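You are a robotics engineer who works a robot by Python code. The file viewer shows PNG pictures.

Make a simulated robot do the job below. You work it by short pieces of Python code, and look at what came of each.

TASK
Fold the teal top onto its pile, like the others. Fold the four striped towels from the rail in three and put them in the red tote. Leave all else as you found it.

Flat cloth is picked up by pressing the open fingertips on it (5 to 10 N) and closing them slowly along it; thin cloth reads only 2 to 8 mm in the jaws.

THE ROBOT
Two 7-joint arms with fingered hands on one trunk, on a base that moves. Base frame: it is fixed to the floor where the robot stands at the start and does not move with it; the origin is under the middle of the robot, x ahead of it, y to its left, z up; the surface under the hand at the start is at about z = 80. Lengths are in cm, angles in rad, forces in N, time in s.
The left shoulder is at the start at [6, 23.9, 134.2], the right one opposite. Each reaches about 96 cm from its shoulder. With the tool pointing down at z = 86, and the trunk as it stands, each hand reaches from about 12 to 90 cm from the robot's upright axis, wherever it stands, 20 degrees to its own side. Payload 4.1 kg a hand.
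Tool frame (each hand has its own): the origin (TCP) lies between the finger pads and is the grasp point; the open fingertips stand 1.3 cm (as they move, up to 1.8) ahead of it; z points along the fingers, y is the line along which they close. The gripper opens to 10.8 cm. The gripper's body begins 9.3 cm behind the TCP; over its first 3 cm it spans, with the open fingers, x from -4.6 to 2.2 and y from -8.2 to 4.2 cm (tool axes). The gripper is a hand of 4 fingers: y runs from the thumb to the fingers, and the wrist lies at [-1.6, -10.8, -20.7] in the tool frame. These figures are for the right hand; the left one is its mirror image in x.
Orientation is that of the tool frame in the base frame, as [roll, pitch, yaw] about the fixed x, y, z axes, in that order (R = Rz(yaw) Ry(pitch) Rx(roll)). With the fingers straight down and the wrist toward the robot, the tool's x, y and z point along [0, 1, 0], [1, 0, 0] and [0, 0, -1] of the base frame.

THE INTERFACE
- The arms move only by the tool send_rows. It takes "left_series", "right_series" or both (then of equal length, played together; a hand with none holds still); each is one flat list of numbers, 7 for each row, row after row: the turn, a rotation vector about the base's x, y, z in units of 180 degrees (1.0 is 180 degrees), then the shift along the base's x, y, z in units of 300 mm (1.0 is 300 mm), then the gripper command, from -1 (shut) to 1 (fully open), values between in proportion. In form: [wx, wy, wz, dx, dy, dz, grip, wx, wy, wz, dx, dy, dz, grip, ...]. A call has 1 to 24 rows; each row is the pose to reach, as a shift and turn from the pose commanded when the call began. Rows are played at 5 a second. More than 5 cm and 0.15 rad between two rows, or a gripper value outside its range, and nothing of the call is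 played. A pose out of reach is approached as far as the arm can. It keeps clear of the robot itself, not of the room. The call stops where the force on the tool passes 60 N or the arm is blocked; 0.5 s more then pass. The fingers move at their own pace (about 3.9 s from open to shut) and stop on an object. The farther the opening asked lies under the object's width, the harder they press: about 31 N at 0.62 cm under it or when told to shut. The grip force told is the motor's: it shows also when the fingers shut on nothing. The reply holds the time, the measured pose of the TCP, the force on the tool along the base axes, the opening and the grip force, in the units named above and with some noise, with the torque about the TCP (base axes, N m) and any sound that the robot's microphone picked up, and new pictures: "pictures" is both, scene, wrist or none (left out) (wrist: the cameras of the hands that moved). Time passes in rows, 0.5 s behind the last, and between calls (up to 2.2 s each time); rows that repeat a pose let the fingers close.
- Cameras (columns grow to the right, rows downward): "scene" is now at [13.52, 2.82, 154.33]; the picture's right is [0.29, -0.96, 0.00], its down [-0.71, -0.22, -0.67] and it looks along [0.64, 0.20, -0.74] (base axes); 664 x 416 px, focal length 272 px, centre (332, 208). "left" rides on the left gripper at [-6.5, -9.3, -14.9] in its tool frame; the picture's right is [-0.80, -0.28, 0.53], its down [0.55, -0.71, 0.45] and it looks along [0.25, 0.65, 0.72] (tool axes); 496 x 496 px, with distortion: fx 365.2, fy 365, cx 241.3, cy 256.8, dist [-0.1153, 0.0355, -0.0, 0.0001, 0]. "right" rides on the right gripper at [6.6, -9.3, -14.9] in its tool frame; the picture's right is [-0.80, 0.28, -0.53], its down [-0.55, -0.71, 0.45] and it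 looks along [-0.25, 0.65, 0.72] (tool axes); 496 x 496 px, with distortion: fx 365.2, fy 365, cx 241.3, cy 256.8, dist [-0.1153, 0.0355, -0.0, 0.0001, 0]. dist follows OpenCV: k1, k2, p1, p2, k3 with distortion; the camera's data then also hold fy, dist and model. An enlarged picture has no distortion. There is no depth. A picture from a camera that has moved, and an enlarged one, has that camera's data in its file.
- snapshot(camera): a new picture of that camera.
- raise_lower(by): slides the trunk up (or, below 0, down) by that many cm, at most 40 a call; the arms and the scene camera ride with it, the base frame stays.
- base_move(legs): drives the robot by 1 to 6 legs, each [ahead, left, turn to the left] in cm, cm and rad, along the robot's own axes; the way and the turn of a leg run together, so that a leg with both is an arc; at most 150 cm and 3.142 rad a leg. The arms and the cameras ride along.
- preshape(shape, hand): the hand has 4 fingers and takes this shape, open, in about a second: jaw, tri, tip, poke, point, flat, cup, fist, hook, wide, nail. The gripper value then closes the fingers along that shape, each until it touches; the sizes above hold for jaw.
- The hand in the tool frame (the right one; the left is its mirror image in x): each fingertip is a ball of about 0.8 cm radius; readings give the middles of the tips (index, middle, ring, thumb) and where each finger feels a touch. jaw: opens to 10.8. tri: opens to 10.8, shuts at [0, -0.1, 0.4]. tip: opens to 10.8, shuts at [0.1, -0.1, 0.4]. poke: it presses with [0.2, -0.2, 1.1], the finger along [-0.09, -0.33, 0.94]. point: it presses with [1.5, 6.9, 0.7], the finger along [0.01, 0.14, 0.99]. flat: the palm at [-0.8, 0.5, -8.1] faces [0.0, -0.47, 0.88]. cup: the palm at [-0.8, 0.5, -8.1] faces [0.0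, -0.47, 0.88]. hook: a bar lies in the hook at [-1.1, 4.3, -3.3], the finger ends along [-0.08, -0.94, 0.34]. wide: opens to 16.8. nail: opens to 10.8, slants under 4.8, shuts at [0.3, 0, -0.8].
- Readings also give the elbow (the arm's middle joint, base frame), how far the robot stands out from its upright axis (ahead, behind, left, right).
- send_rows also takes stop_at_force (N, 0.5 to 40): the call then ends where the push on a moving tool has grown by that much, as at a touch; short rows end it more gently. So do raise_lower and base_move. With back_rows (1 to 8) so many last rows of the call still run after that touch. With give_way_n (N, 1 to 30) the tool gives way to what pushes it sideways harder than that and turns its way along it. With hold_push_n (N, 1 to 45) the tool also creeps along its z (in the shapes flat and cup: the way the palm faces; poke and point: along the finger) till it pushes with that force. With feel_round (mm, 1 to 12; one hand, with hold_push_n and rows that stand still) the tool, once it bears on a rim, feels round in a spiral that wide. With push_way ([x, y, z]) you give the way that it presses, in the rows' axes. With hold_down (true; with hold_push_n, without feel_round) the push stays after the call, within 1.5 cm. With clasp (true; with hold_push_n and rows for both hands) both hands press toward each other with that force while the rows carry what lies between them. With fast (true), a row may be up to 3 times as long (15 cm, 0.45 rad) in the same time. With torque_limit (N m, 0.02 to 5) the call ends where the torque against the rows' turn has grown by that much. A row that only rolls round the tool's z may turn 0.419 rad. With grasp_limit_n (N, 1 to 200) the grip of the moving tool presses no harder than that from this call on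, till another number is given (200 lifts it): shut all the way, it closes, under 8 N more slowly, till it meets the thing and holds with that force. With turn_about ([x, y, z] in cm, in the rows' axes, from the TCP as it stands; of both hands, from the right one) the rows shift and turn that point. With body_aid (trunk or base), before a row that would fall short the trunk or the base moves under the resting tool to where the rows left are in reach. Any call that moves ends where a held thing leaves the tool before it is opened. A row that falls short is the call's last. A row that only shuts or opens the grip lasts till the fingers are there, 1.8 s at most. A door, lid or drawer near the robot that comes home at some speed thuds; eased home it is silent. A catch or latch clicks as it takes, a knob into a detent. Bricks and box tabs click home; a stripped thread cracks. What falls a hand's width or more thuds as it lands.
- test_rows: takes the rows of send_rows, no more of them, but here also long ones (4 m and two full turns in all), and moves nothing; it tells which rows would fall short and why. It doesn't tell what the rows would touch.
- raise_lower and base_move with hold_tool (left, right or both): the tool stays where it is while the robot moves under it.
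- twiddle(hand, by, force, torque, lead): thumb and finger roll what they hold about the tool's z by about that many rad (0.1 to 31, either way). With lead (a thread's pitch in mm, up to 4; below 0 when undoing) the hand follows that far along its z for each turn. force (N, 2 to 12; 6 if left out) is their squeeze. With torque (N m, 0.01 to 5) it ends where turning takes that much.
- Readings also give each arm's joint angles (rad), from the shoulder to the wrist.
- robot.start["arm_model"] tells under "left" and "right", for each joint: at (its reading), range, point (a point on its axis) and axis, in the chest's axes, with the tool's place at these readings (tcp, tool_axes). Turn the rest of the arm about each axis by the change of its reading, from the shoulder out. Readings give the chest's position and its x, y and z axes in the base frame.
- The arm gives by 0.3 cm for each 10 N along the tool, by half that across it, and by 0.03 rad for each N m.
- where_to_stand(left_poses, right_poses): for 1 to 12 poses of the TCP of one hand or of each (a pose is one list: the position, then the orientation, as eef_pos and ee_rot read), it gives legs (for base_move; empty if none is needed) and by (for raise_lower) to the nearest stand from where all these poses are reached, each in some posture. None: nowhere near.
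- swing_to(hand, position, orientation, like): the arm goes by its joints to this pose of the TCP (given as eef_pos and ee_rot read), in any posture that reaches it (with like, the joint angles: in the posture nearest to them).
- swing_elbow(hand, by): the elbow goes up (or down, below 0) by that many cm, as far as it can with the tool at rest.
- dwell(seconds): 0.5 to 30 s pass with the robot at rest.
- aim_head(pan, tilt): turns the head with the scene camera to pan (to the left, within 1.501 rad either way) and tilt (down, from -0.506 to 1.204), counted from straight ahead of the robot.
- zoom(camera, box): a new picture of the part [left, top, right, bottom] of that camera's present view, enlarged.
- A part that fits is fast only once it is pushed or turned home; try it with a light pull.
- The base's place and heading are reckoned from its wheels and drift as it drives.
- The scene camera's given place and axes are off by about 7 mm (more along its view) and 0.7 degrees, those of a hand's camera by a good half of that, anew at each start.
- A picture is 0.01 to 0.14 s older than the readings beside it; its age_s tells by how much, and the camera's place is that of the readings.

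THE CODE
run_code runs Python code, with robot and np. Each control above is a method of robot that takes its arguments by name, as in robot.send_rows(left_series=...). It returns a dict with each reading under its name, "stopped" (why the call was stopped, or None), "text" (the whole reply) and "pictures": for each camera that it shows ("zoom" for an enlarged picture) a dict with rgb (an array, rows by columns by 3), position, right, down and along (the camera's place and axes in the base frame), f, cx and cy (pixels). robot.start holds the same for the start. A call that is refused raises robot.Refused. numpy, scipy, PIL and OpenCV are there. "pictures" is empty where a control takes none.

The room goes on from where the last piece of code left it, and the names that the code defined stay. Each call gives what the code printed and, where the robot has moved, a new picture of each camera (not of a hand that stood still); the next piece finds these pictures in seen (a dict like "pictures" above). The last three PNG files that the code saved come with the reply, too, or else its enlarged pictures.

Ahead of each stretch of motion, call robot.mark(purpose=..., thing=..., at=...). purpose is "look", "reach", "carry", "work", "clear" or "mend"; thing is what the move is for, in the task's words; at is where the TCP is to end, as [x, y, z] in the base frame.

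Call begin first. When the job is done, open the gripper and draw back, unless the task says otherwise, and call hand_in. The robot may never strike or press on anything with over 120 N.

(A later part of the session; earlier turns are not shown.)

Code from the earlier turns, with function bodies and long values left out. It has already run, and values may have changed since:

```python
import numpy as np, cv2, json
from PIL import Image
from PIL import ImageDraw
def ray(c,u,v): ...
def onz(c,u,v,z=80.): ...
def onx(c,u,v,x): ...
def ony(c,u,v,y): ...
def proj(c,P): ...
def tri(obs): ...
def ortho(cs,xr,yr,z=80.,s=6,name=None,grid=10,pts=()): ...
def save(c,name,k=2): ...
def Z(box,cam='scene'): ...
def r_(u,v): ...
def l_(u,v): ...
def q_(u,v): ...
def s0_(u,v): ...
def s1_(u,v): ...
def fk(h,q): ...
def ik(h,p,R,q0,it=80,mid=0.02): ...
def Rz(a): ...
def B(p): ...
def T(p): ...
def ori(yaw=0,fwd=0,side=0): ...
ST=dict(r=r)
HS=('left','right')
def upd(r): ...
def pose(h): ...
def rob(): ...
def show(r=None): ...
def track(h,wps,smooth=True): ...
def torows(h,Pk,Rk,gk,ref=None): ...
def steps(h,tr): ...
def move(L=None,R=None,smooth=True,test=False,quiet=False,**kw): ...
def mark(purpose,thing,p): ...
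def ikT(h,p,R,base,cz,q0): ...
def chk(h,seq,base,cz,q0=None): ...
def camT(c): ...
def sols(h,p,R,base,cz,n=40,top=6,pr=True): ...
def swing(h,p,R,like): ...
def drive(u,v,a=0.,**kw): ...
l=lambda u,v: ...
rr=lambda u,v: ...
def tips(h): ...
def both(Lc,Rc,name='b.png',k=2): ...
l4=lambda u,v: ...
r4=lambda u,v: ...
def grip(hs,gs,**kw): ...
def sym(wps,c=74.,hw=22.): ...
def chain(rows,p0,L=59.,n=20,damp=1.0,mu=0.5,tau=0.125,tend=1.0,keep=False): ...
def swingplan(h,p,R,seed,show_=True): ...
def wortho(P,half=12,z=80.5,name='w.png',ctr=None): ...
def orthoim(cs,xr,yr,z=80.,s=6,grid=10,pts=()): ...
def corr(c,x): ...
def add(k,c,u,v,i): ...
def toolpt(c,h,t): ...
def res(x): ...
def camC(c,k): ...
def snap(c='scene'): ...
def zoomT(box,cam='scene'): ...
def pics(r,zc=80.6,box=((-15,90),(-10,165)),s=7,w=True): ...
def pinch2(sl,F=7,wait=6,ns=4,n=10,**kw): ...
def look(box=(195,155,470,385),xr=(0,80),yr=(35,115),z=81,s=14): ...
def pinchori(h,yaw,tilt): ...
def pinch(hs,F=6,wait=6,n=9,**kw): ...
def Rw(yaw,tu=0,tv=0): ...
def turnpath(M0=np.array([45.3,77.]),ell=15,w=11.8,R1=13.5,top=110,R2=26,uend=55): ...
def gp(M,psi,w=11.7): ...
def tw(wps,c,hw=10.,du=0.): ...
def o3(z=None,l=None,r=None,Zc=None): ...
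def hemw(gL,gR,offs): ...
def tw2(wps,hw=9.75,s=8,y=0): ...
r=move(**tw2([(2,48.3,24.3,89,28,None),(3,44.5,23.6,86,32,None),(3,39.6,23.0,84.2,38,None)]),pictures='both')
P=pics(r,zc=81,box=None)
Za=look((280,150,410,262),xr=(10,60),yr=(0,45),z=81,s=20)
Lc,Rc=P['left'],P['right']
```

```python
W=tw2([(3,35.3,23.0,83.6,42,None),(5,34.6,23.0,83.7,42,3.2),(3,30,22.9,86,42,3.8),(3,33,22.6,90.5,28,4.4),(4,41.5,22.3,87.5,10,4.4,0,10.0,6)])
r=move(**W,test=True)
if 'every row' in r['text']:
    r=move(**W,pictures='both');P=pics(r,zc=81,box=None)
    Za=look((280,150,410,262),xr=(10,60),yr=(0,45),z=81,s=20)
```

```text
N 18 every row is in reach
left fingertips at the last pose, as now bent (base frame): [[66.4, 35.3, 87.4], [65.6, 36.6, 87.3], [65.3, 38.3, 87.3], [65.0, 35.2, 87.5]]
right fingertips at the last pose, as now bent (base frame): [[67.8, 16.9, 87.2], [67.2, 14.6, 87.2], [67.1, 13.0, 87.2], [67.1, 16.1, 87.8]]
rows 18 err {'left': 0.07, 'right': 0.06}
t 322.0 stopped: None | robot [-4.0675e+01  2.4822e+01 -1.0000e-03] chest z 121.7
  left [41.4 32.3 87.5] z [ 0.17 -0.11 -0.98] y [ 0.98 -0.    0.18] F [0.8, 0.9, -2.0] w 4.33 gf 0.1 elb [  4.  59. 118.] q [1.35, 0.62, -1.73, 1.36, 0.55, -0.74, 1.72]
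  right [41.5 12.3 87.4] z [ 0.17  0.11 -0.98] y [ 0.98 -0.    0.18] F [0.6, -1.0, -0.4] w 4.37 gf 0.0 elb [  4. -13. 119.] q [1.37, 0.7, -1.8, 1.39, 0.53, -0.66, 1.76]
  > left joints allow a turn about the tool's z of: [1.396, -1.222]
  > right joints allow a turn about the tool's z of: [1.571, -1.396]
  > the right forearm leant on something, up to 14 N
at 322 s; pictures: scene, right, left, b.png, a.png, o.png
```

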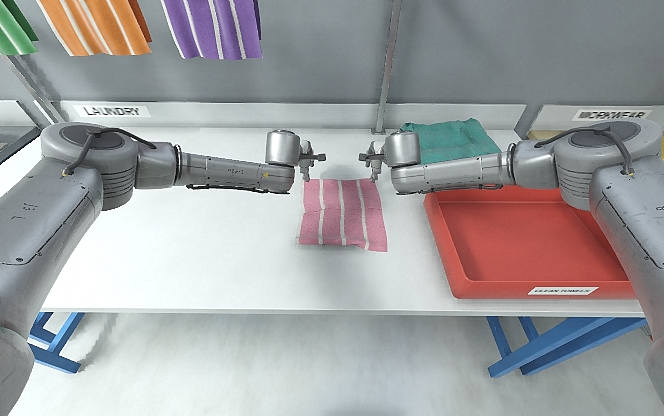

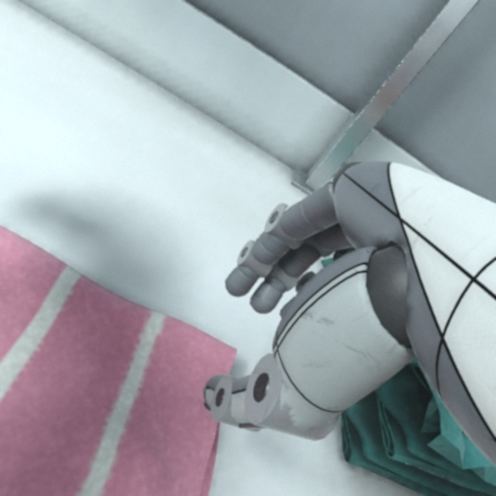

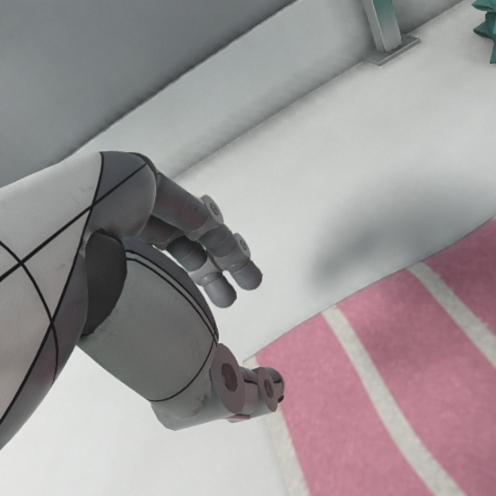

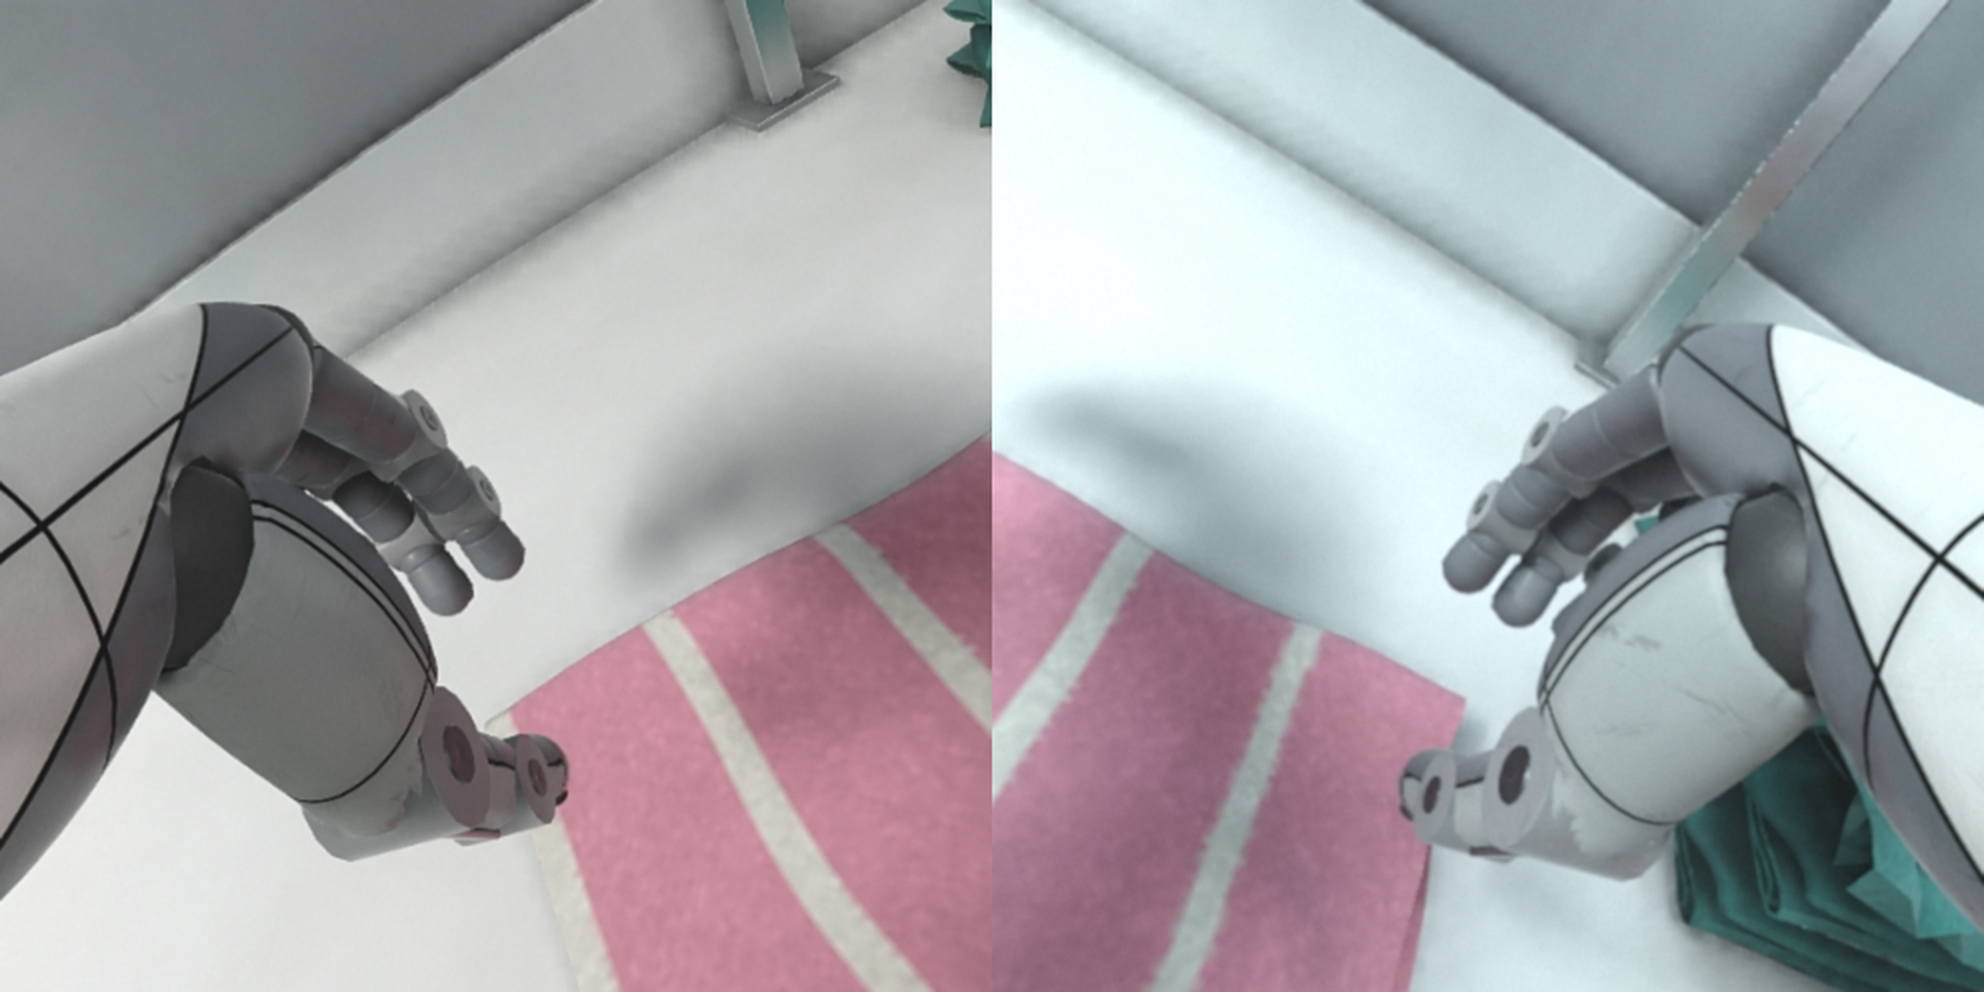

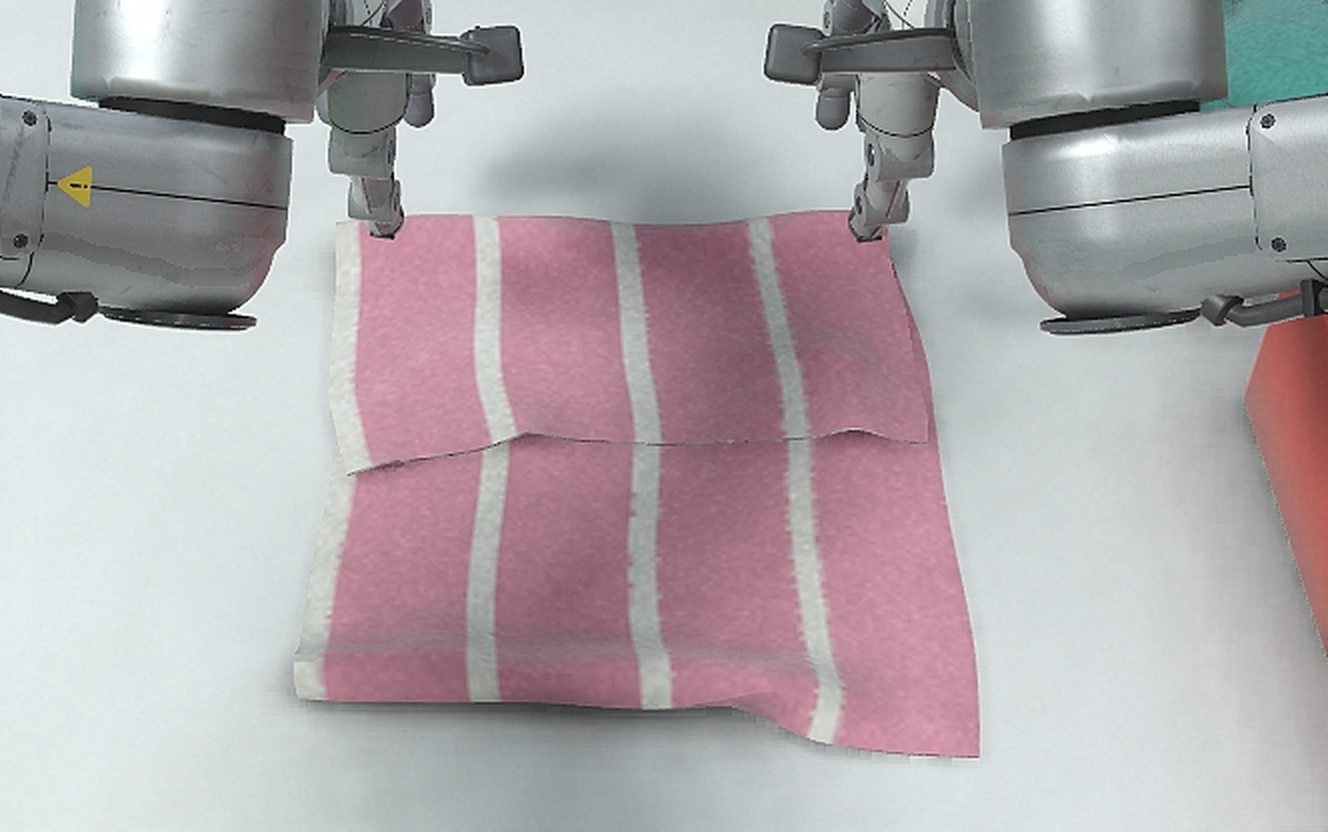

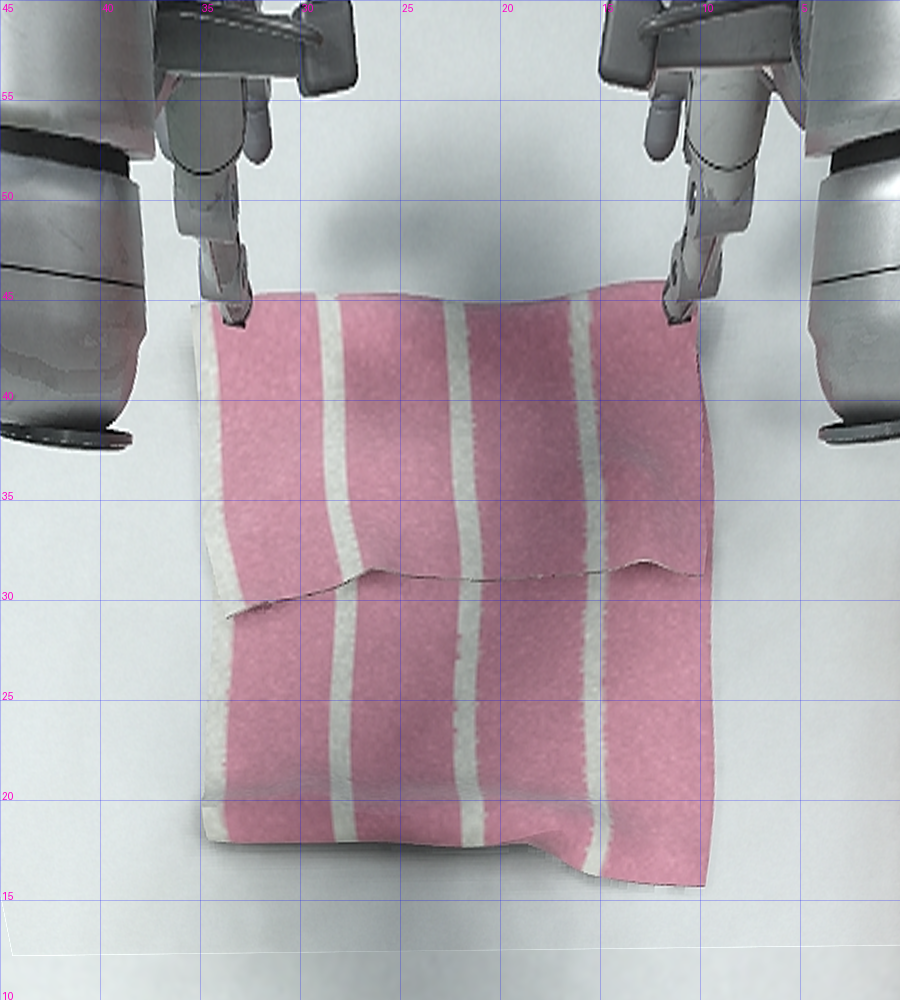

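```python
Zt2=zoomT((415,170,664,326));S=snap()
Image.fromarray(orthoim([S,Zt2],(-5,45),(-58,4),z=88.9,s=14,grid=5)).save('o.png')
def forearm(h,q,base,cz):
    P_,Q_,pts,ax=fk(h,np.array(q));M=Rz(base[2]);o=np.array([base[0]+.25,base[1]+.2,cz])
    return (pts@M.T)+o,np.array(ax)@M.T
for h,q in (('right',[1.06,0.68,-1.67,1.33,-0.46,-0.85,2.31]),('right',ST['r']['right_joint angles']),('left',ST['r']['left_joint angles'])):
    pts,ax=forearm(h,q,rob(),121.8);print(h,pts[3:].round(1).tolist(),ax[3:].round(2).tolist())
im=Image.fromarray(S['rgb']).resize((1992,1248));d=ImageDraw.Draw(im)
for h in HS:
    pts,ax=forearm(h,ST['r'][h+'_joint angles'],rob(),ST['r']['chest position'][2])
    for k in (-12,-8,-4,0,4):
        x,y=proj(S,pts[5]+k*ax[5]*(1 if h=='right' else 1))*3;d.ellipse([x-4,y-4,x+4,y+4],fill='red' if k else 'blue')
    for j in (3,4):
        x,y=proj(S,pts[j])*3;d.ellipse([x-4,y-4,x+4,y+4],fill='green')
im.crop((100,300,1900,800)).save('a.png')
```

```text
right [[-0.0, -15.0, 108.8], [7.1, -10.1, 102.0], [18.4, 8.7, 94.0], [23.7, 9.3, 92.6]] [[0.52, 0.34, 0.79], [0.46, 0.67, -0.59], [0.14, 0.6, 0.79], [0.96, 0.1, -0.25]]
right [[3.8, -12.8, 119.4], [11.6, -7.4, 113.8], [26.9, 8.5, 106.3], [31.0, 9.0, 102.6]] [[0.28, 0.47, 0.83], [0.49, 0.68, -0.55], [0.66, 0.12, 0.74], [0.74, 0.09, -0.67]]
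left [[4.7, 59.4, 118.0], [12.2, 53.3, 112.8], [26.8, 36.2, 106.4], [30.9, 35.8, 102.8]] [[-0.26, 0.42, -0.87], [-0.46, 0.73, 0.5], [-0.66, 0.09, -0.74], [-0.74, 0.09, 0.67]]
at 322 s; pictures: o.png, a.png
```

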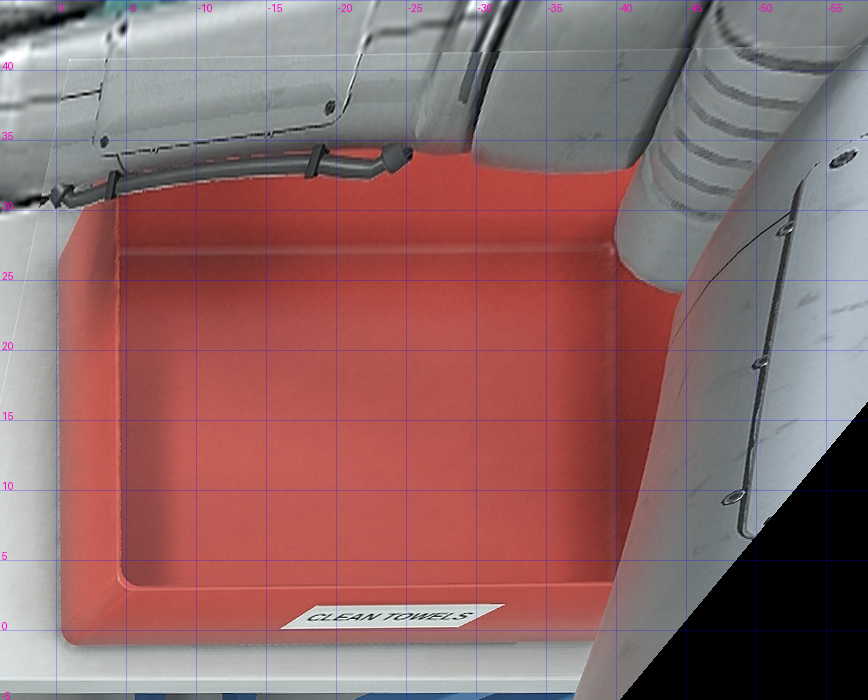

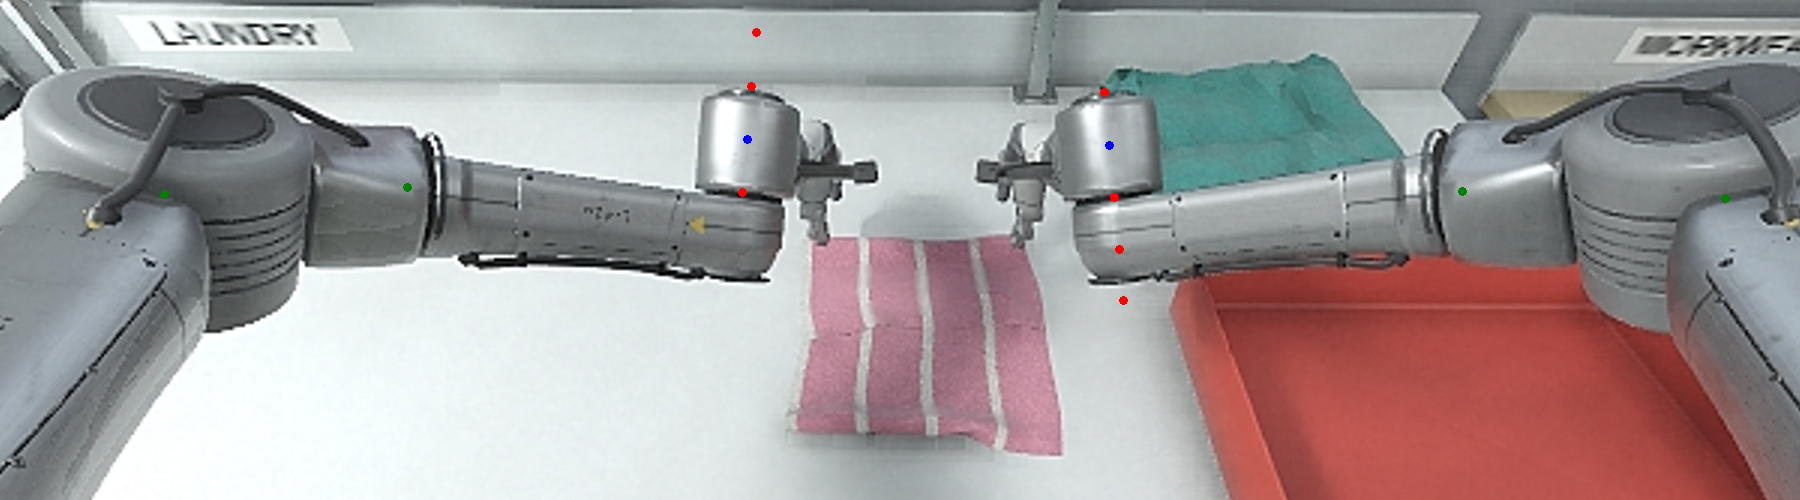

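```python
Lc,Rc=P['left'],P['right']
print('L corner',o3((336,222),(487,722),None,Za))
print('s1',o3((485,216),(658,617),None,Za),'s2',o3((623,223),(829,531),(1140,541),Za),'s3',o3((760,219),None,(1308,622),Za))
print('R corner',onz(Rc,1466/2-496,700/2,81.8).round(1))
for nm,px in dict(hemL=(347,474),hemMid=(648,443),hemR=(927,442),tailR=(980,756)).items(): print(nm,onz(Za,px[0]/2,px[1]/2,80.8 if 'hem' in nm else 80.3).round(1))
wortho(P,half=10,z=81.5)
print([tips(h).round(1) for h in HS])
```

```text
L corner (array([44.21, 35.37, 81.43]), [0.01, 0.01])
s1 (array([44.79, 28.56, 81.38]), [0.02, 0.02]) s2 (array([44.99, 22.23, 80.86]), [0.01, 0.08, 0.06]) s3 (array([45.54, 15.99, 80.77]), [0.12, 0.12])
R corner [45.  10.2 81.8]
hemL [29.3 33.7 80.8]
hemMid [31.2 21.4 80.8]
hemR [31.4  9.8 80.8]
tailR [16.2  9.5 80.3]
[array([[44.3, 31.4, 87.8],
       [44.4, 33.2, 87.5],
       [44.5, 35. , 87.7],
       [38.6, 32.5, 86.6]]), array([[44.5, 13.2, 87.7],
       [44.6, 11.5, 87.5],
       [44.5,  9.6, 87.7],
       [38.7, 12.2, 86.6]])]
at 322 s; pictures: w.png
```

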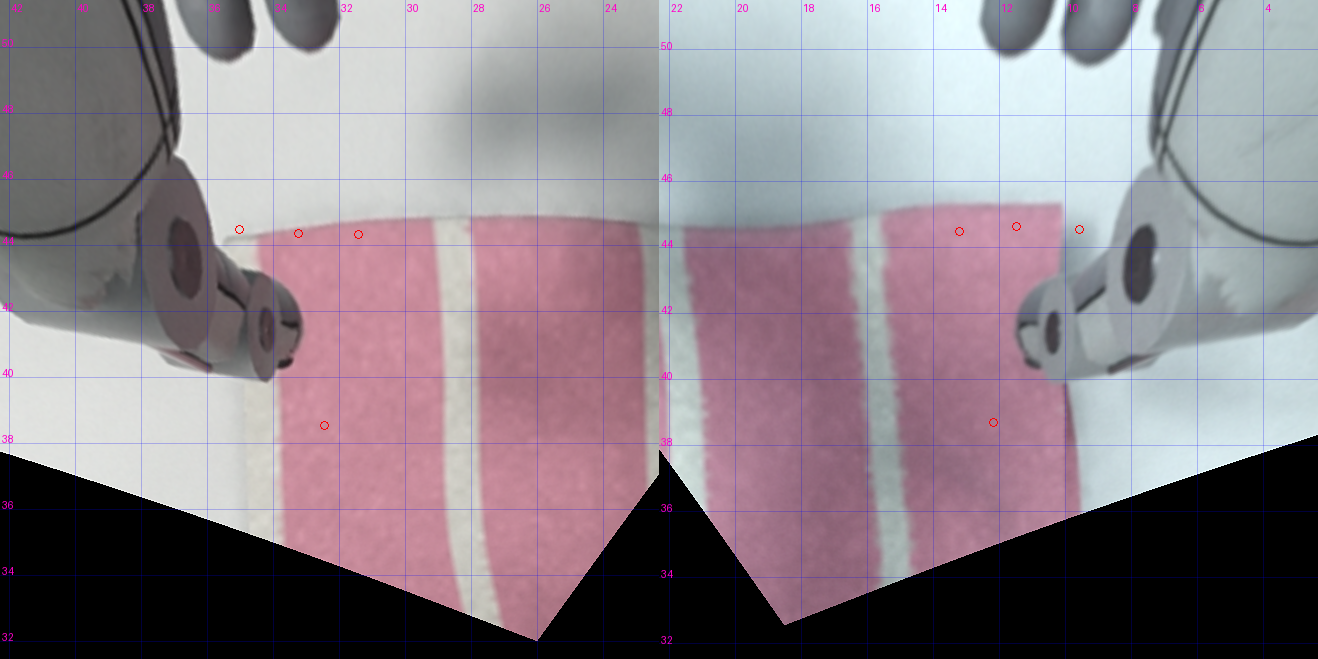

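```python
mark('reach','pink striped towel',(43.2,22.7,81.5))
W=tw2([(4,43.2,22.75,82.7,0,4.4,-0.8,10.1,5)])
r=move(**W,test=True)
if 'every row' in r['text']:
    r=move(**W)
    r=pinch(HS,F=7,wait=5,n=10,pictures='both');P=pics(r,box=None);print([tips(h).round(1) for h in HS])
    Za=look((280,150,410,262),xr=(10,60),yr=(0,45),z=81,s=20)
```

```text
N 4 every row is in reach
left fingertips at the last pose, as now bent (base frame): [[69.3, 35.5, 82.4], [69.1, 37.4, 82.2], [69.1, 39.2, 82.5], [63.3, 36.1, 82.4]]
right fingertips at the last pose, as now bent (base frame): [[71.6, 17.3, 82.4], [71.8, 15.5, 82.3], [71.9, 13.6, 82.5], [65.7, 15.7, 82.4]]
rows 4 err {'left': 0.12, 'right': 0.08}
t 323.9 stopped: None | robot [-4.0675e+01  2.4822e+01 -1.0000e-03] chest z 121.9
  left [42.9 32.8 82.7] z [ 0.01 -0.09 -1.  ] y [ 1.   -0.    0.01] F [-0.2, 0.3, 0.1] w 4.33 gf 0.1 elb [  5.  54. 117.] q [1.36, 0.48, -1.79, 1.1, 0.94, -0.65, 1.43]
  right [43.6 12.7 82.6] z [ 0.    0.09 -1.  ] y [1.   0.01 0.  ] F [-0.8, -0.5, -1.2] w 4.37 gf 0.0 elb [  5.  -6. 119.] q [1.42, 0.52, -1.93, 1.1, 1.02, -0.53, 1.44]
  > left joints allow a turn about the tool's z of: [0.349, -0.873]
  > right joints allow a turn about the tool's z of: [0.873, -0.349]
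t 331.6 stopped: None | robot [-4.0675e+01  2.4822e+01 -1.0000e-03] chest z 121.9
  left [42.9 32.9 81.1] z [ 0.01 -0.09 -1.  ] y [ 1.   -0.    0.01] F [1.6, 1.6, 6.8] w 0.19 gf 31.0 elb [  5.  54. 115.] q [1.33, 0.46, -1.78, 1.04, 0.93, -0.63, 1.41]
  right [43.7 12.7 81.2] z [ 0.01  0.09 -1.  ] y [1.   0.01 0.01] F [2.5, -0.5, 9.0] w 0.54 gf 30.8 elb [  5.  -6. 117.] q [1.38, 0.5, -1.92, 1.04, 1.01, -0.51, 1.42]
  > left_mean force: [1.04, 1.3, 5.43]
  > left_touch: [-, -, [3.19, 0.32, 0.92], -]
  > right_mean force: [1.37, -0.5, 5.77]
  > right_touch: [[0.25, 1.42, 1.26], -, -, -]
  > left joints allow a turn about the tool's z of: [0.349, -0.873]
  > right joints allow a turn about the tool's z of: [0.873, -0.175]
[array([[43.7, 31.6, 80.9],
       [43.1, 33.9, 81.1],
       [43.4, 35.7, 80.9],
       [43.6, 32.5, 81.4]]), array([[44.9, 13.4, 80.9],
       [44.6, 11.8, 80.9],
       [44.3, 10. , 81. ],
       [43.6, 13. , 81.3]])]
at 332 s; pictures: scene, right, left, b.png, a.png, o.png
```

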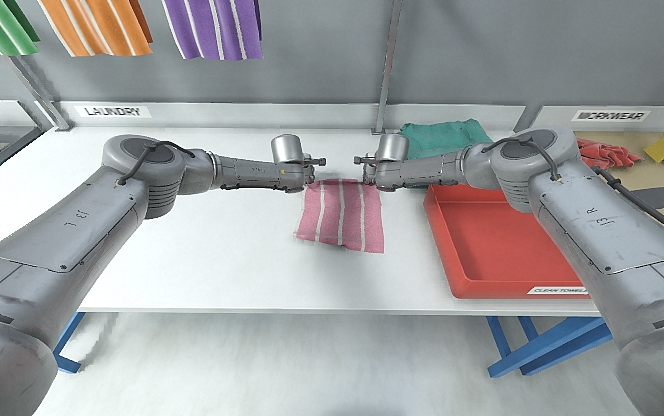

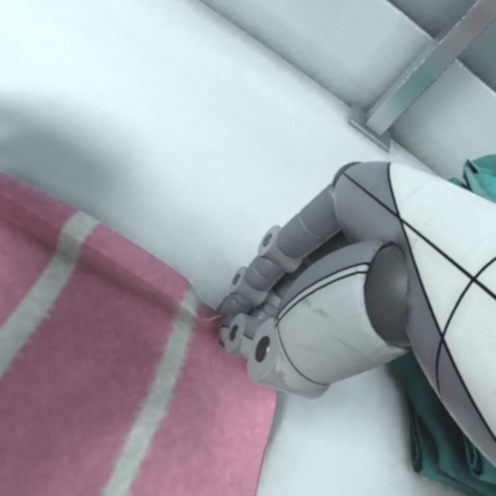

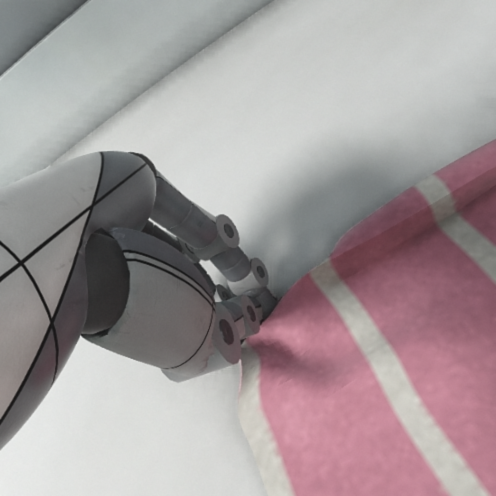

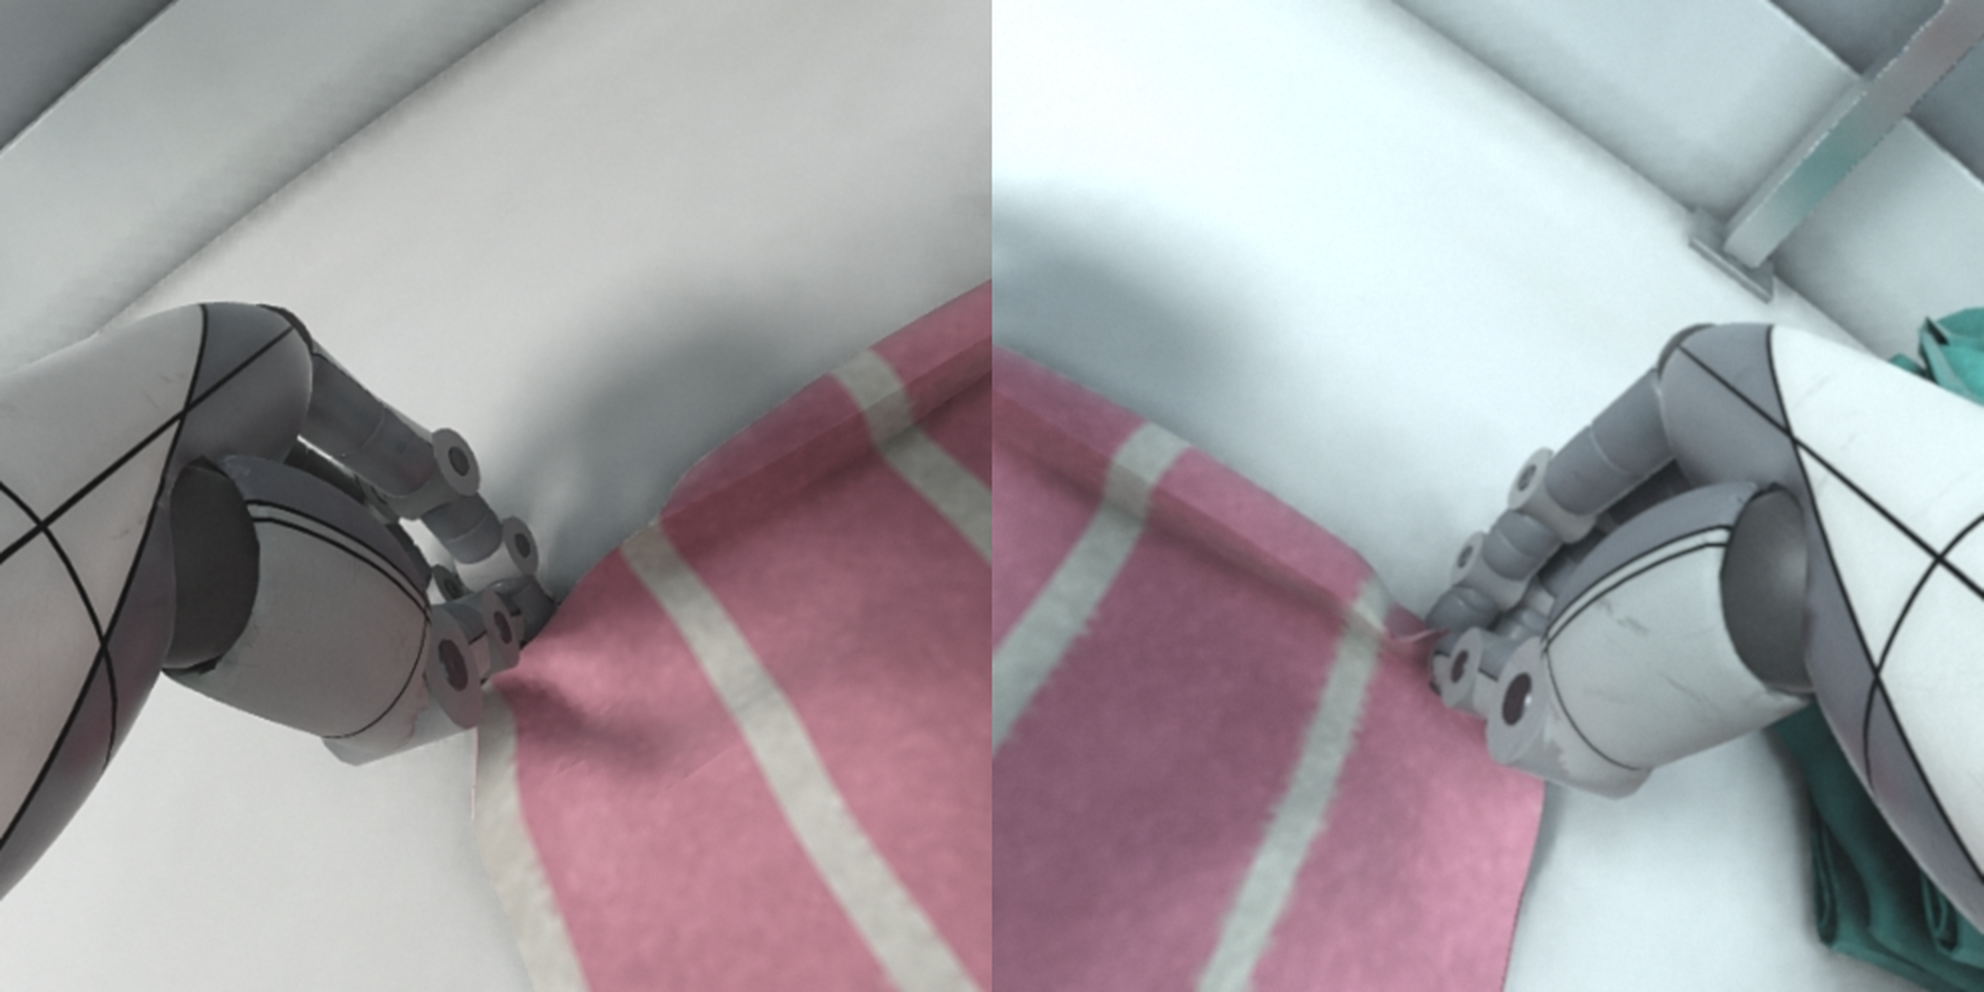

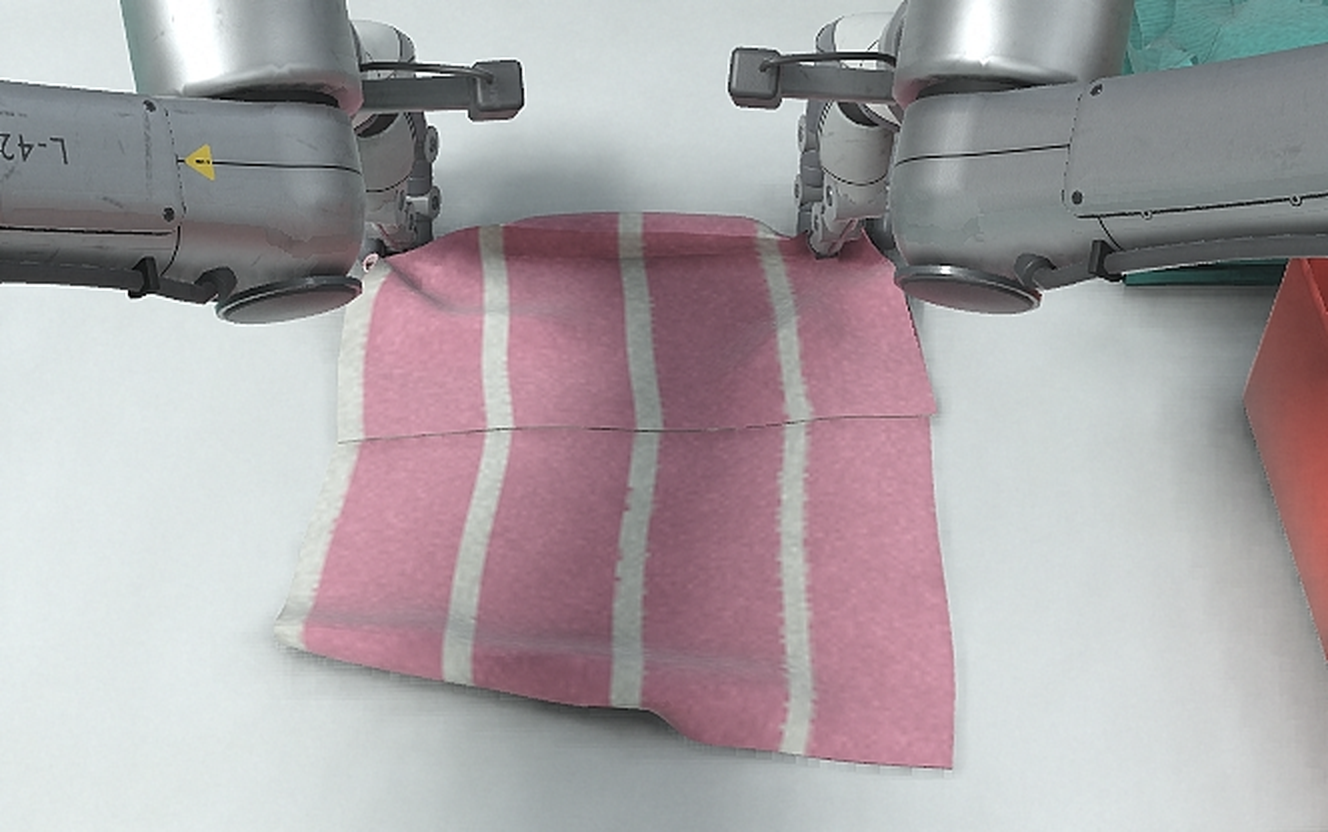

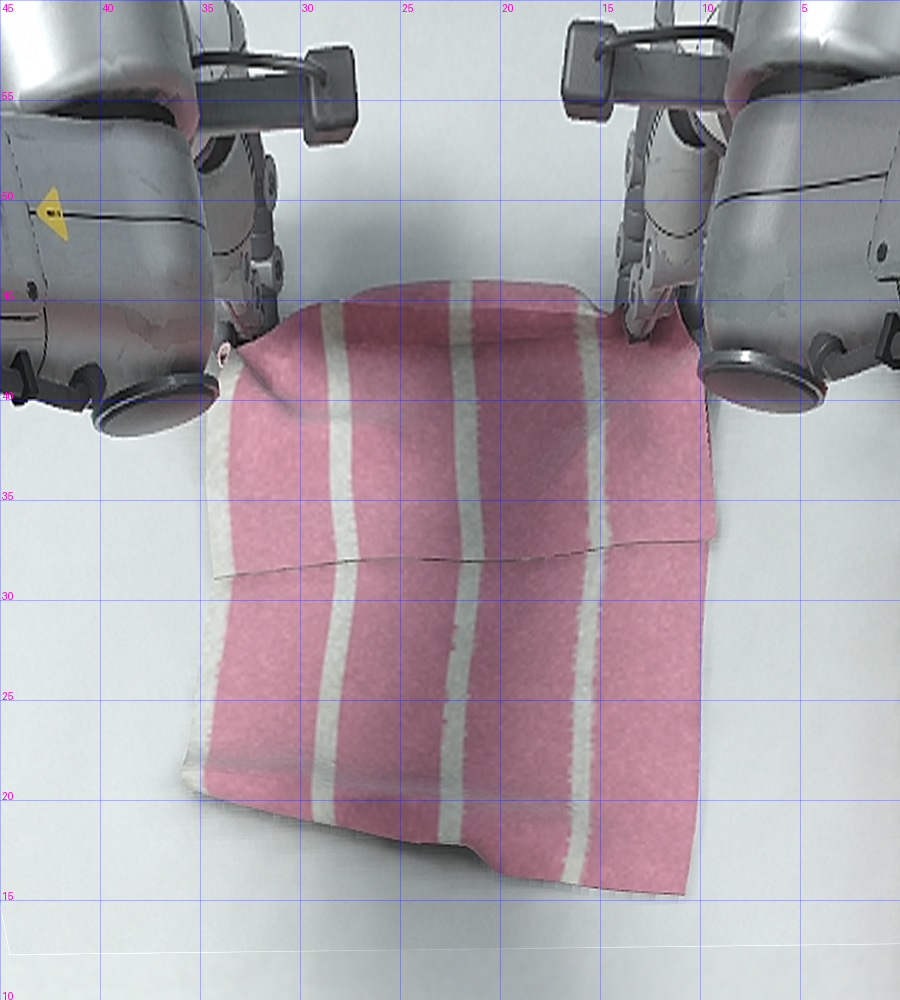

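```python
mark('carry','pink striped towel',(16,-26,84))
W=tw2([(2,42.3,22.75,85,3,None,-0.5,10.0,5),(4,35,22.75,96,18,None,0,10.0,6)])
r=move(**W,pictures='both');P=pics(r,box=None)
Za=zoomT((280,110,410,262));save(Za,'a.png',2)
```

```text
rows 6 err {'left': 10.01, 'right': 10.4}
t 333.1 stopped: stopped in row 4 (left hand): the held thing left the tool; the commanded pose is now the measured one | robot [-4.0675e+01  2.4822e+01 -1.0000e-03] chest z 121.87
  left [40.5 32.7 87.6] z [ 0.11 -0.09 -0.99] y [ 0.99 -0.    0.11] F [1.1, 2.3, -1.0] w 0.0 gf 13.1 elb [  5.  59. 119.] q [1.38, 0.63, -1.73, 1.38, 0.67, -0.77, 1.64]
  right [40.8 12.7 87.3] z [ 0.1   0.09 -0.99] y [ 0.99 -0.01  0.1 ] F [0.7, -0.3, -0.7] w 0.26 gf 31.5 elb [  4. -12. 121.] q [1.43, 0.68, -1.86, 1.39, 0.68, -0.67, 1.71]
  > left joints allow a turn about the tool's z of: [1.396, -1.222]
  > right joints allow a turn about the tool's z of: [1.222, -1.396]
  > stopped in row 4 (left hand): the held thing left the tool; the commanded pose is now the measured one
at 333 s; pictures: scene, right, left, b.png, a.png
```

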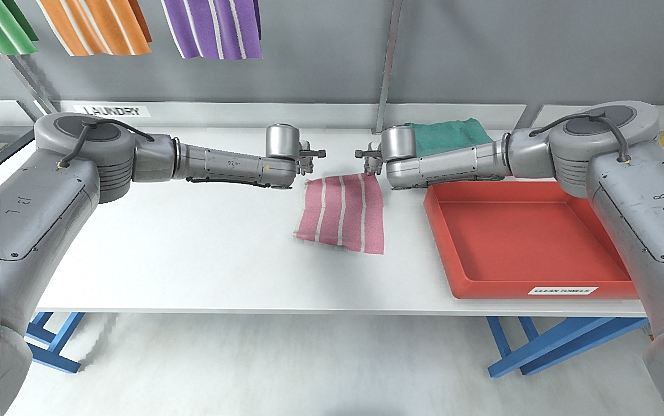

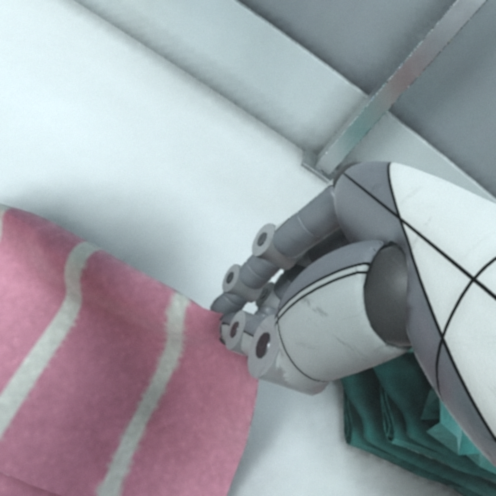

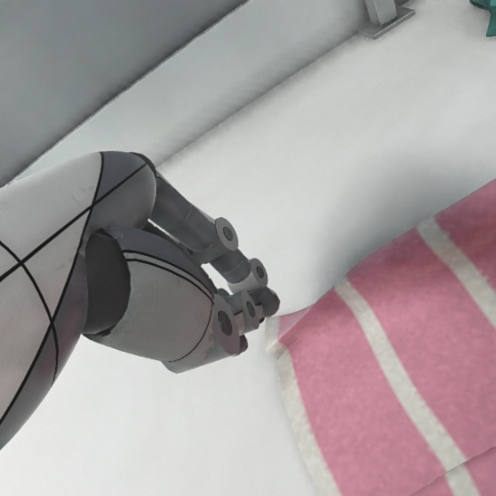

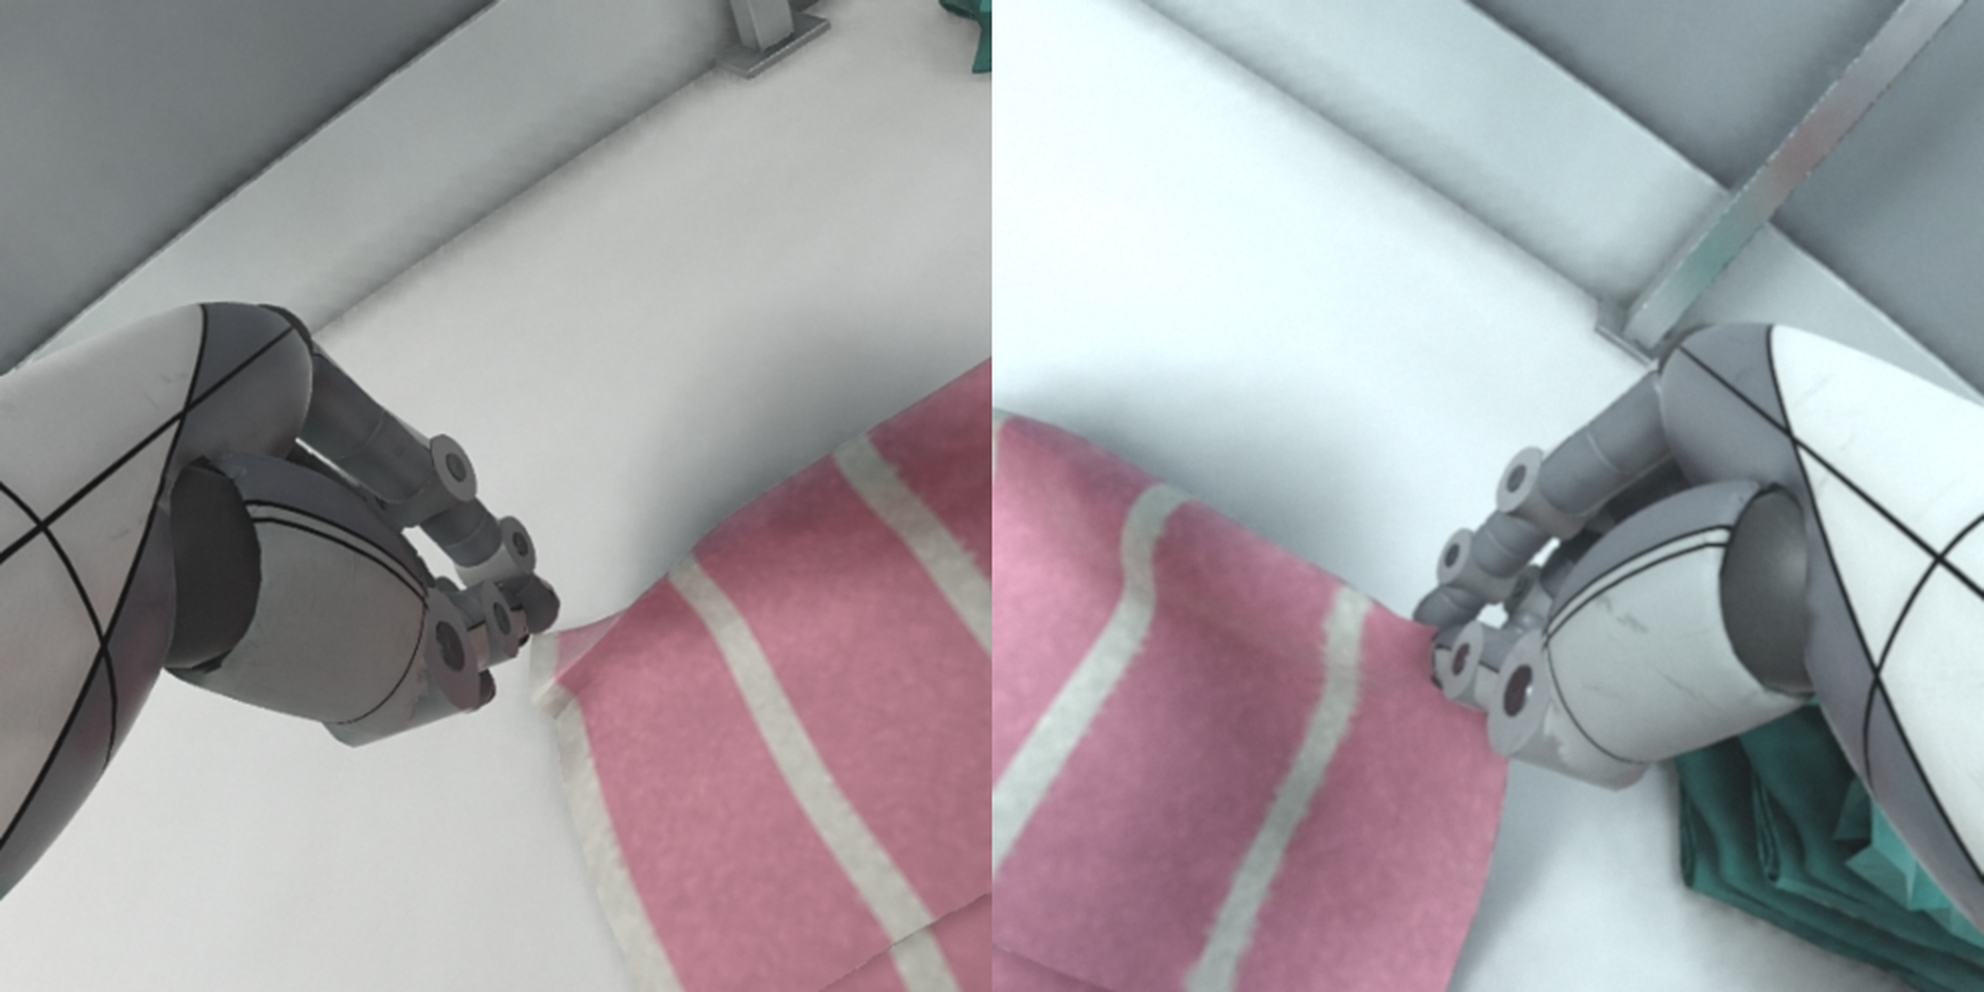

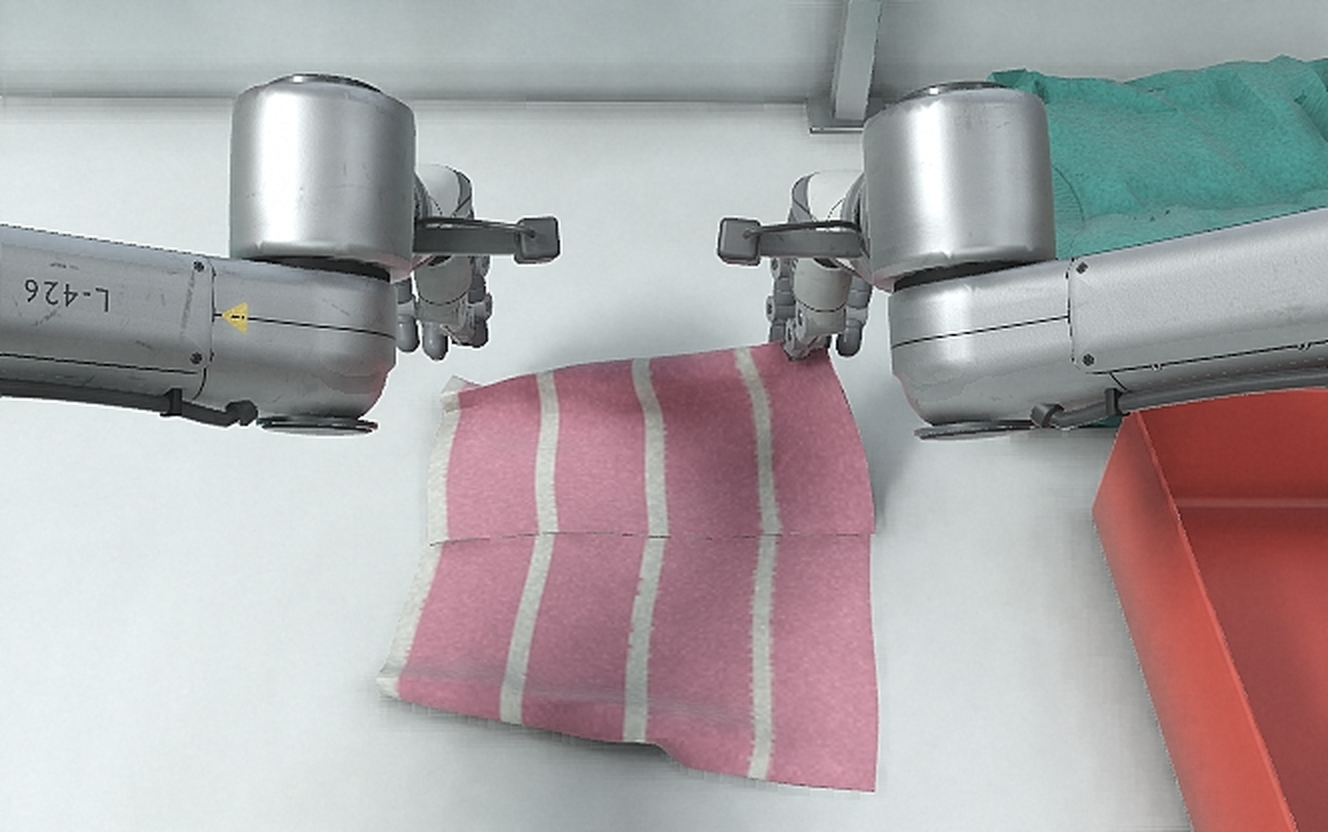

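```python
Lc,Rc=P['left'],P['right']
print('far corner',o3((452,376),(533,637),None,Za),'ridge corner',o3((443,395),(538,690),None,Za))
print('s1 ridge',o3((545,372),(683,567),None,Za),'s2',o3((640,360),(853,447),(1165,490),Za))
print('hemL',onz(Za,430/2,545/2,80.8).round(1),'hemR',onz(Za,875/2,533/2,81).round(1))
Zl=zoomT((200,230,400,430),'left');save(Zl,'a.png',2)
```

```text
far corner (array([45.32, 33.56, 81.14]), [0.08, 0.08]) ridge corner (array([42.88, 33.89, 81.69]), [0.1, 0.1])
s1 ridge (array([42.91, 27.65, 83.66]), [0.05, 0.05]) s2 (array([42.72, 21.9 , 84.9 ]), [0.12, 0.08, 0.07])
hemL [31.2 33.9 80.8] hemR [32.3  8.7 81. ]
at 333 s; pictures: a.png
```

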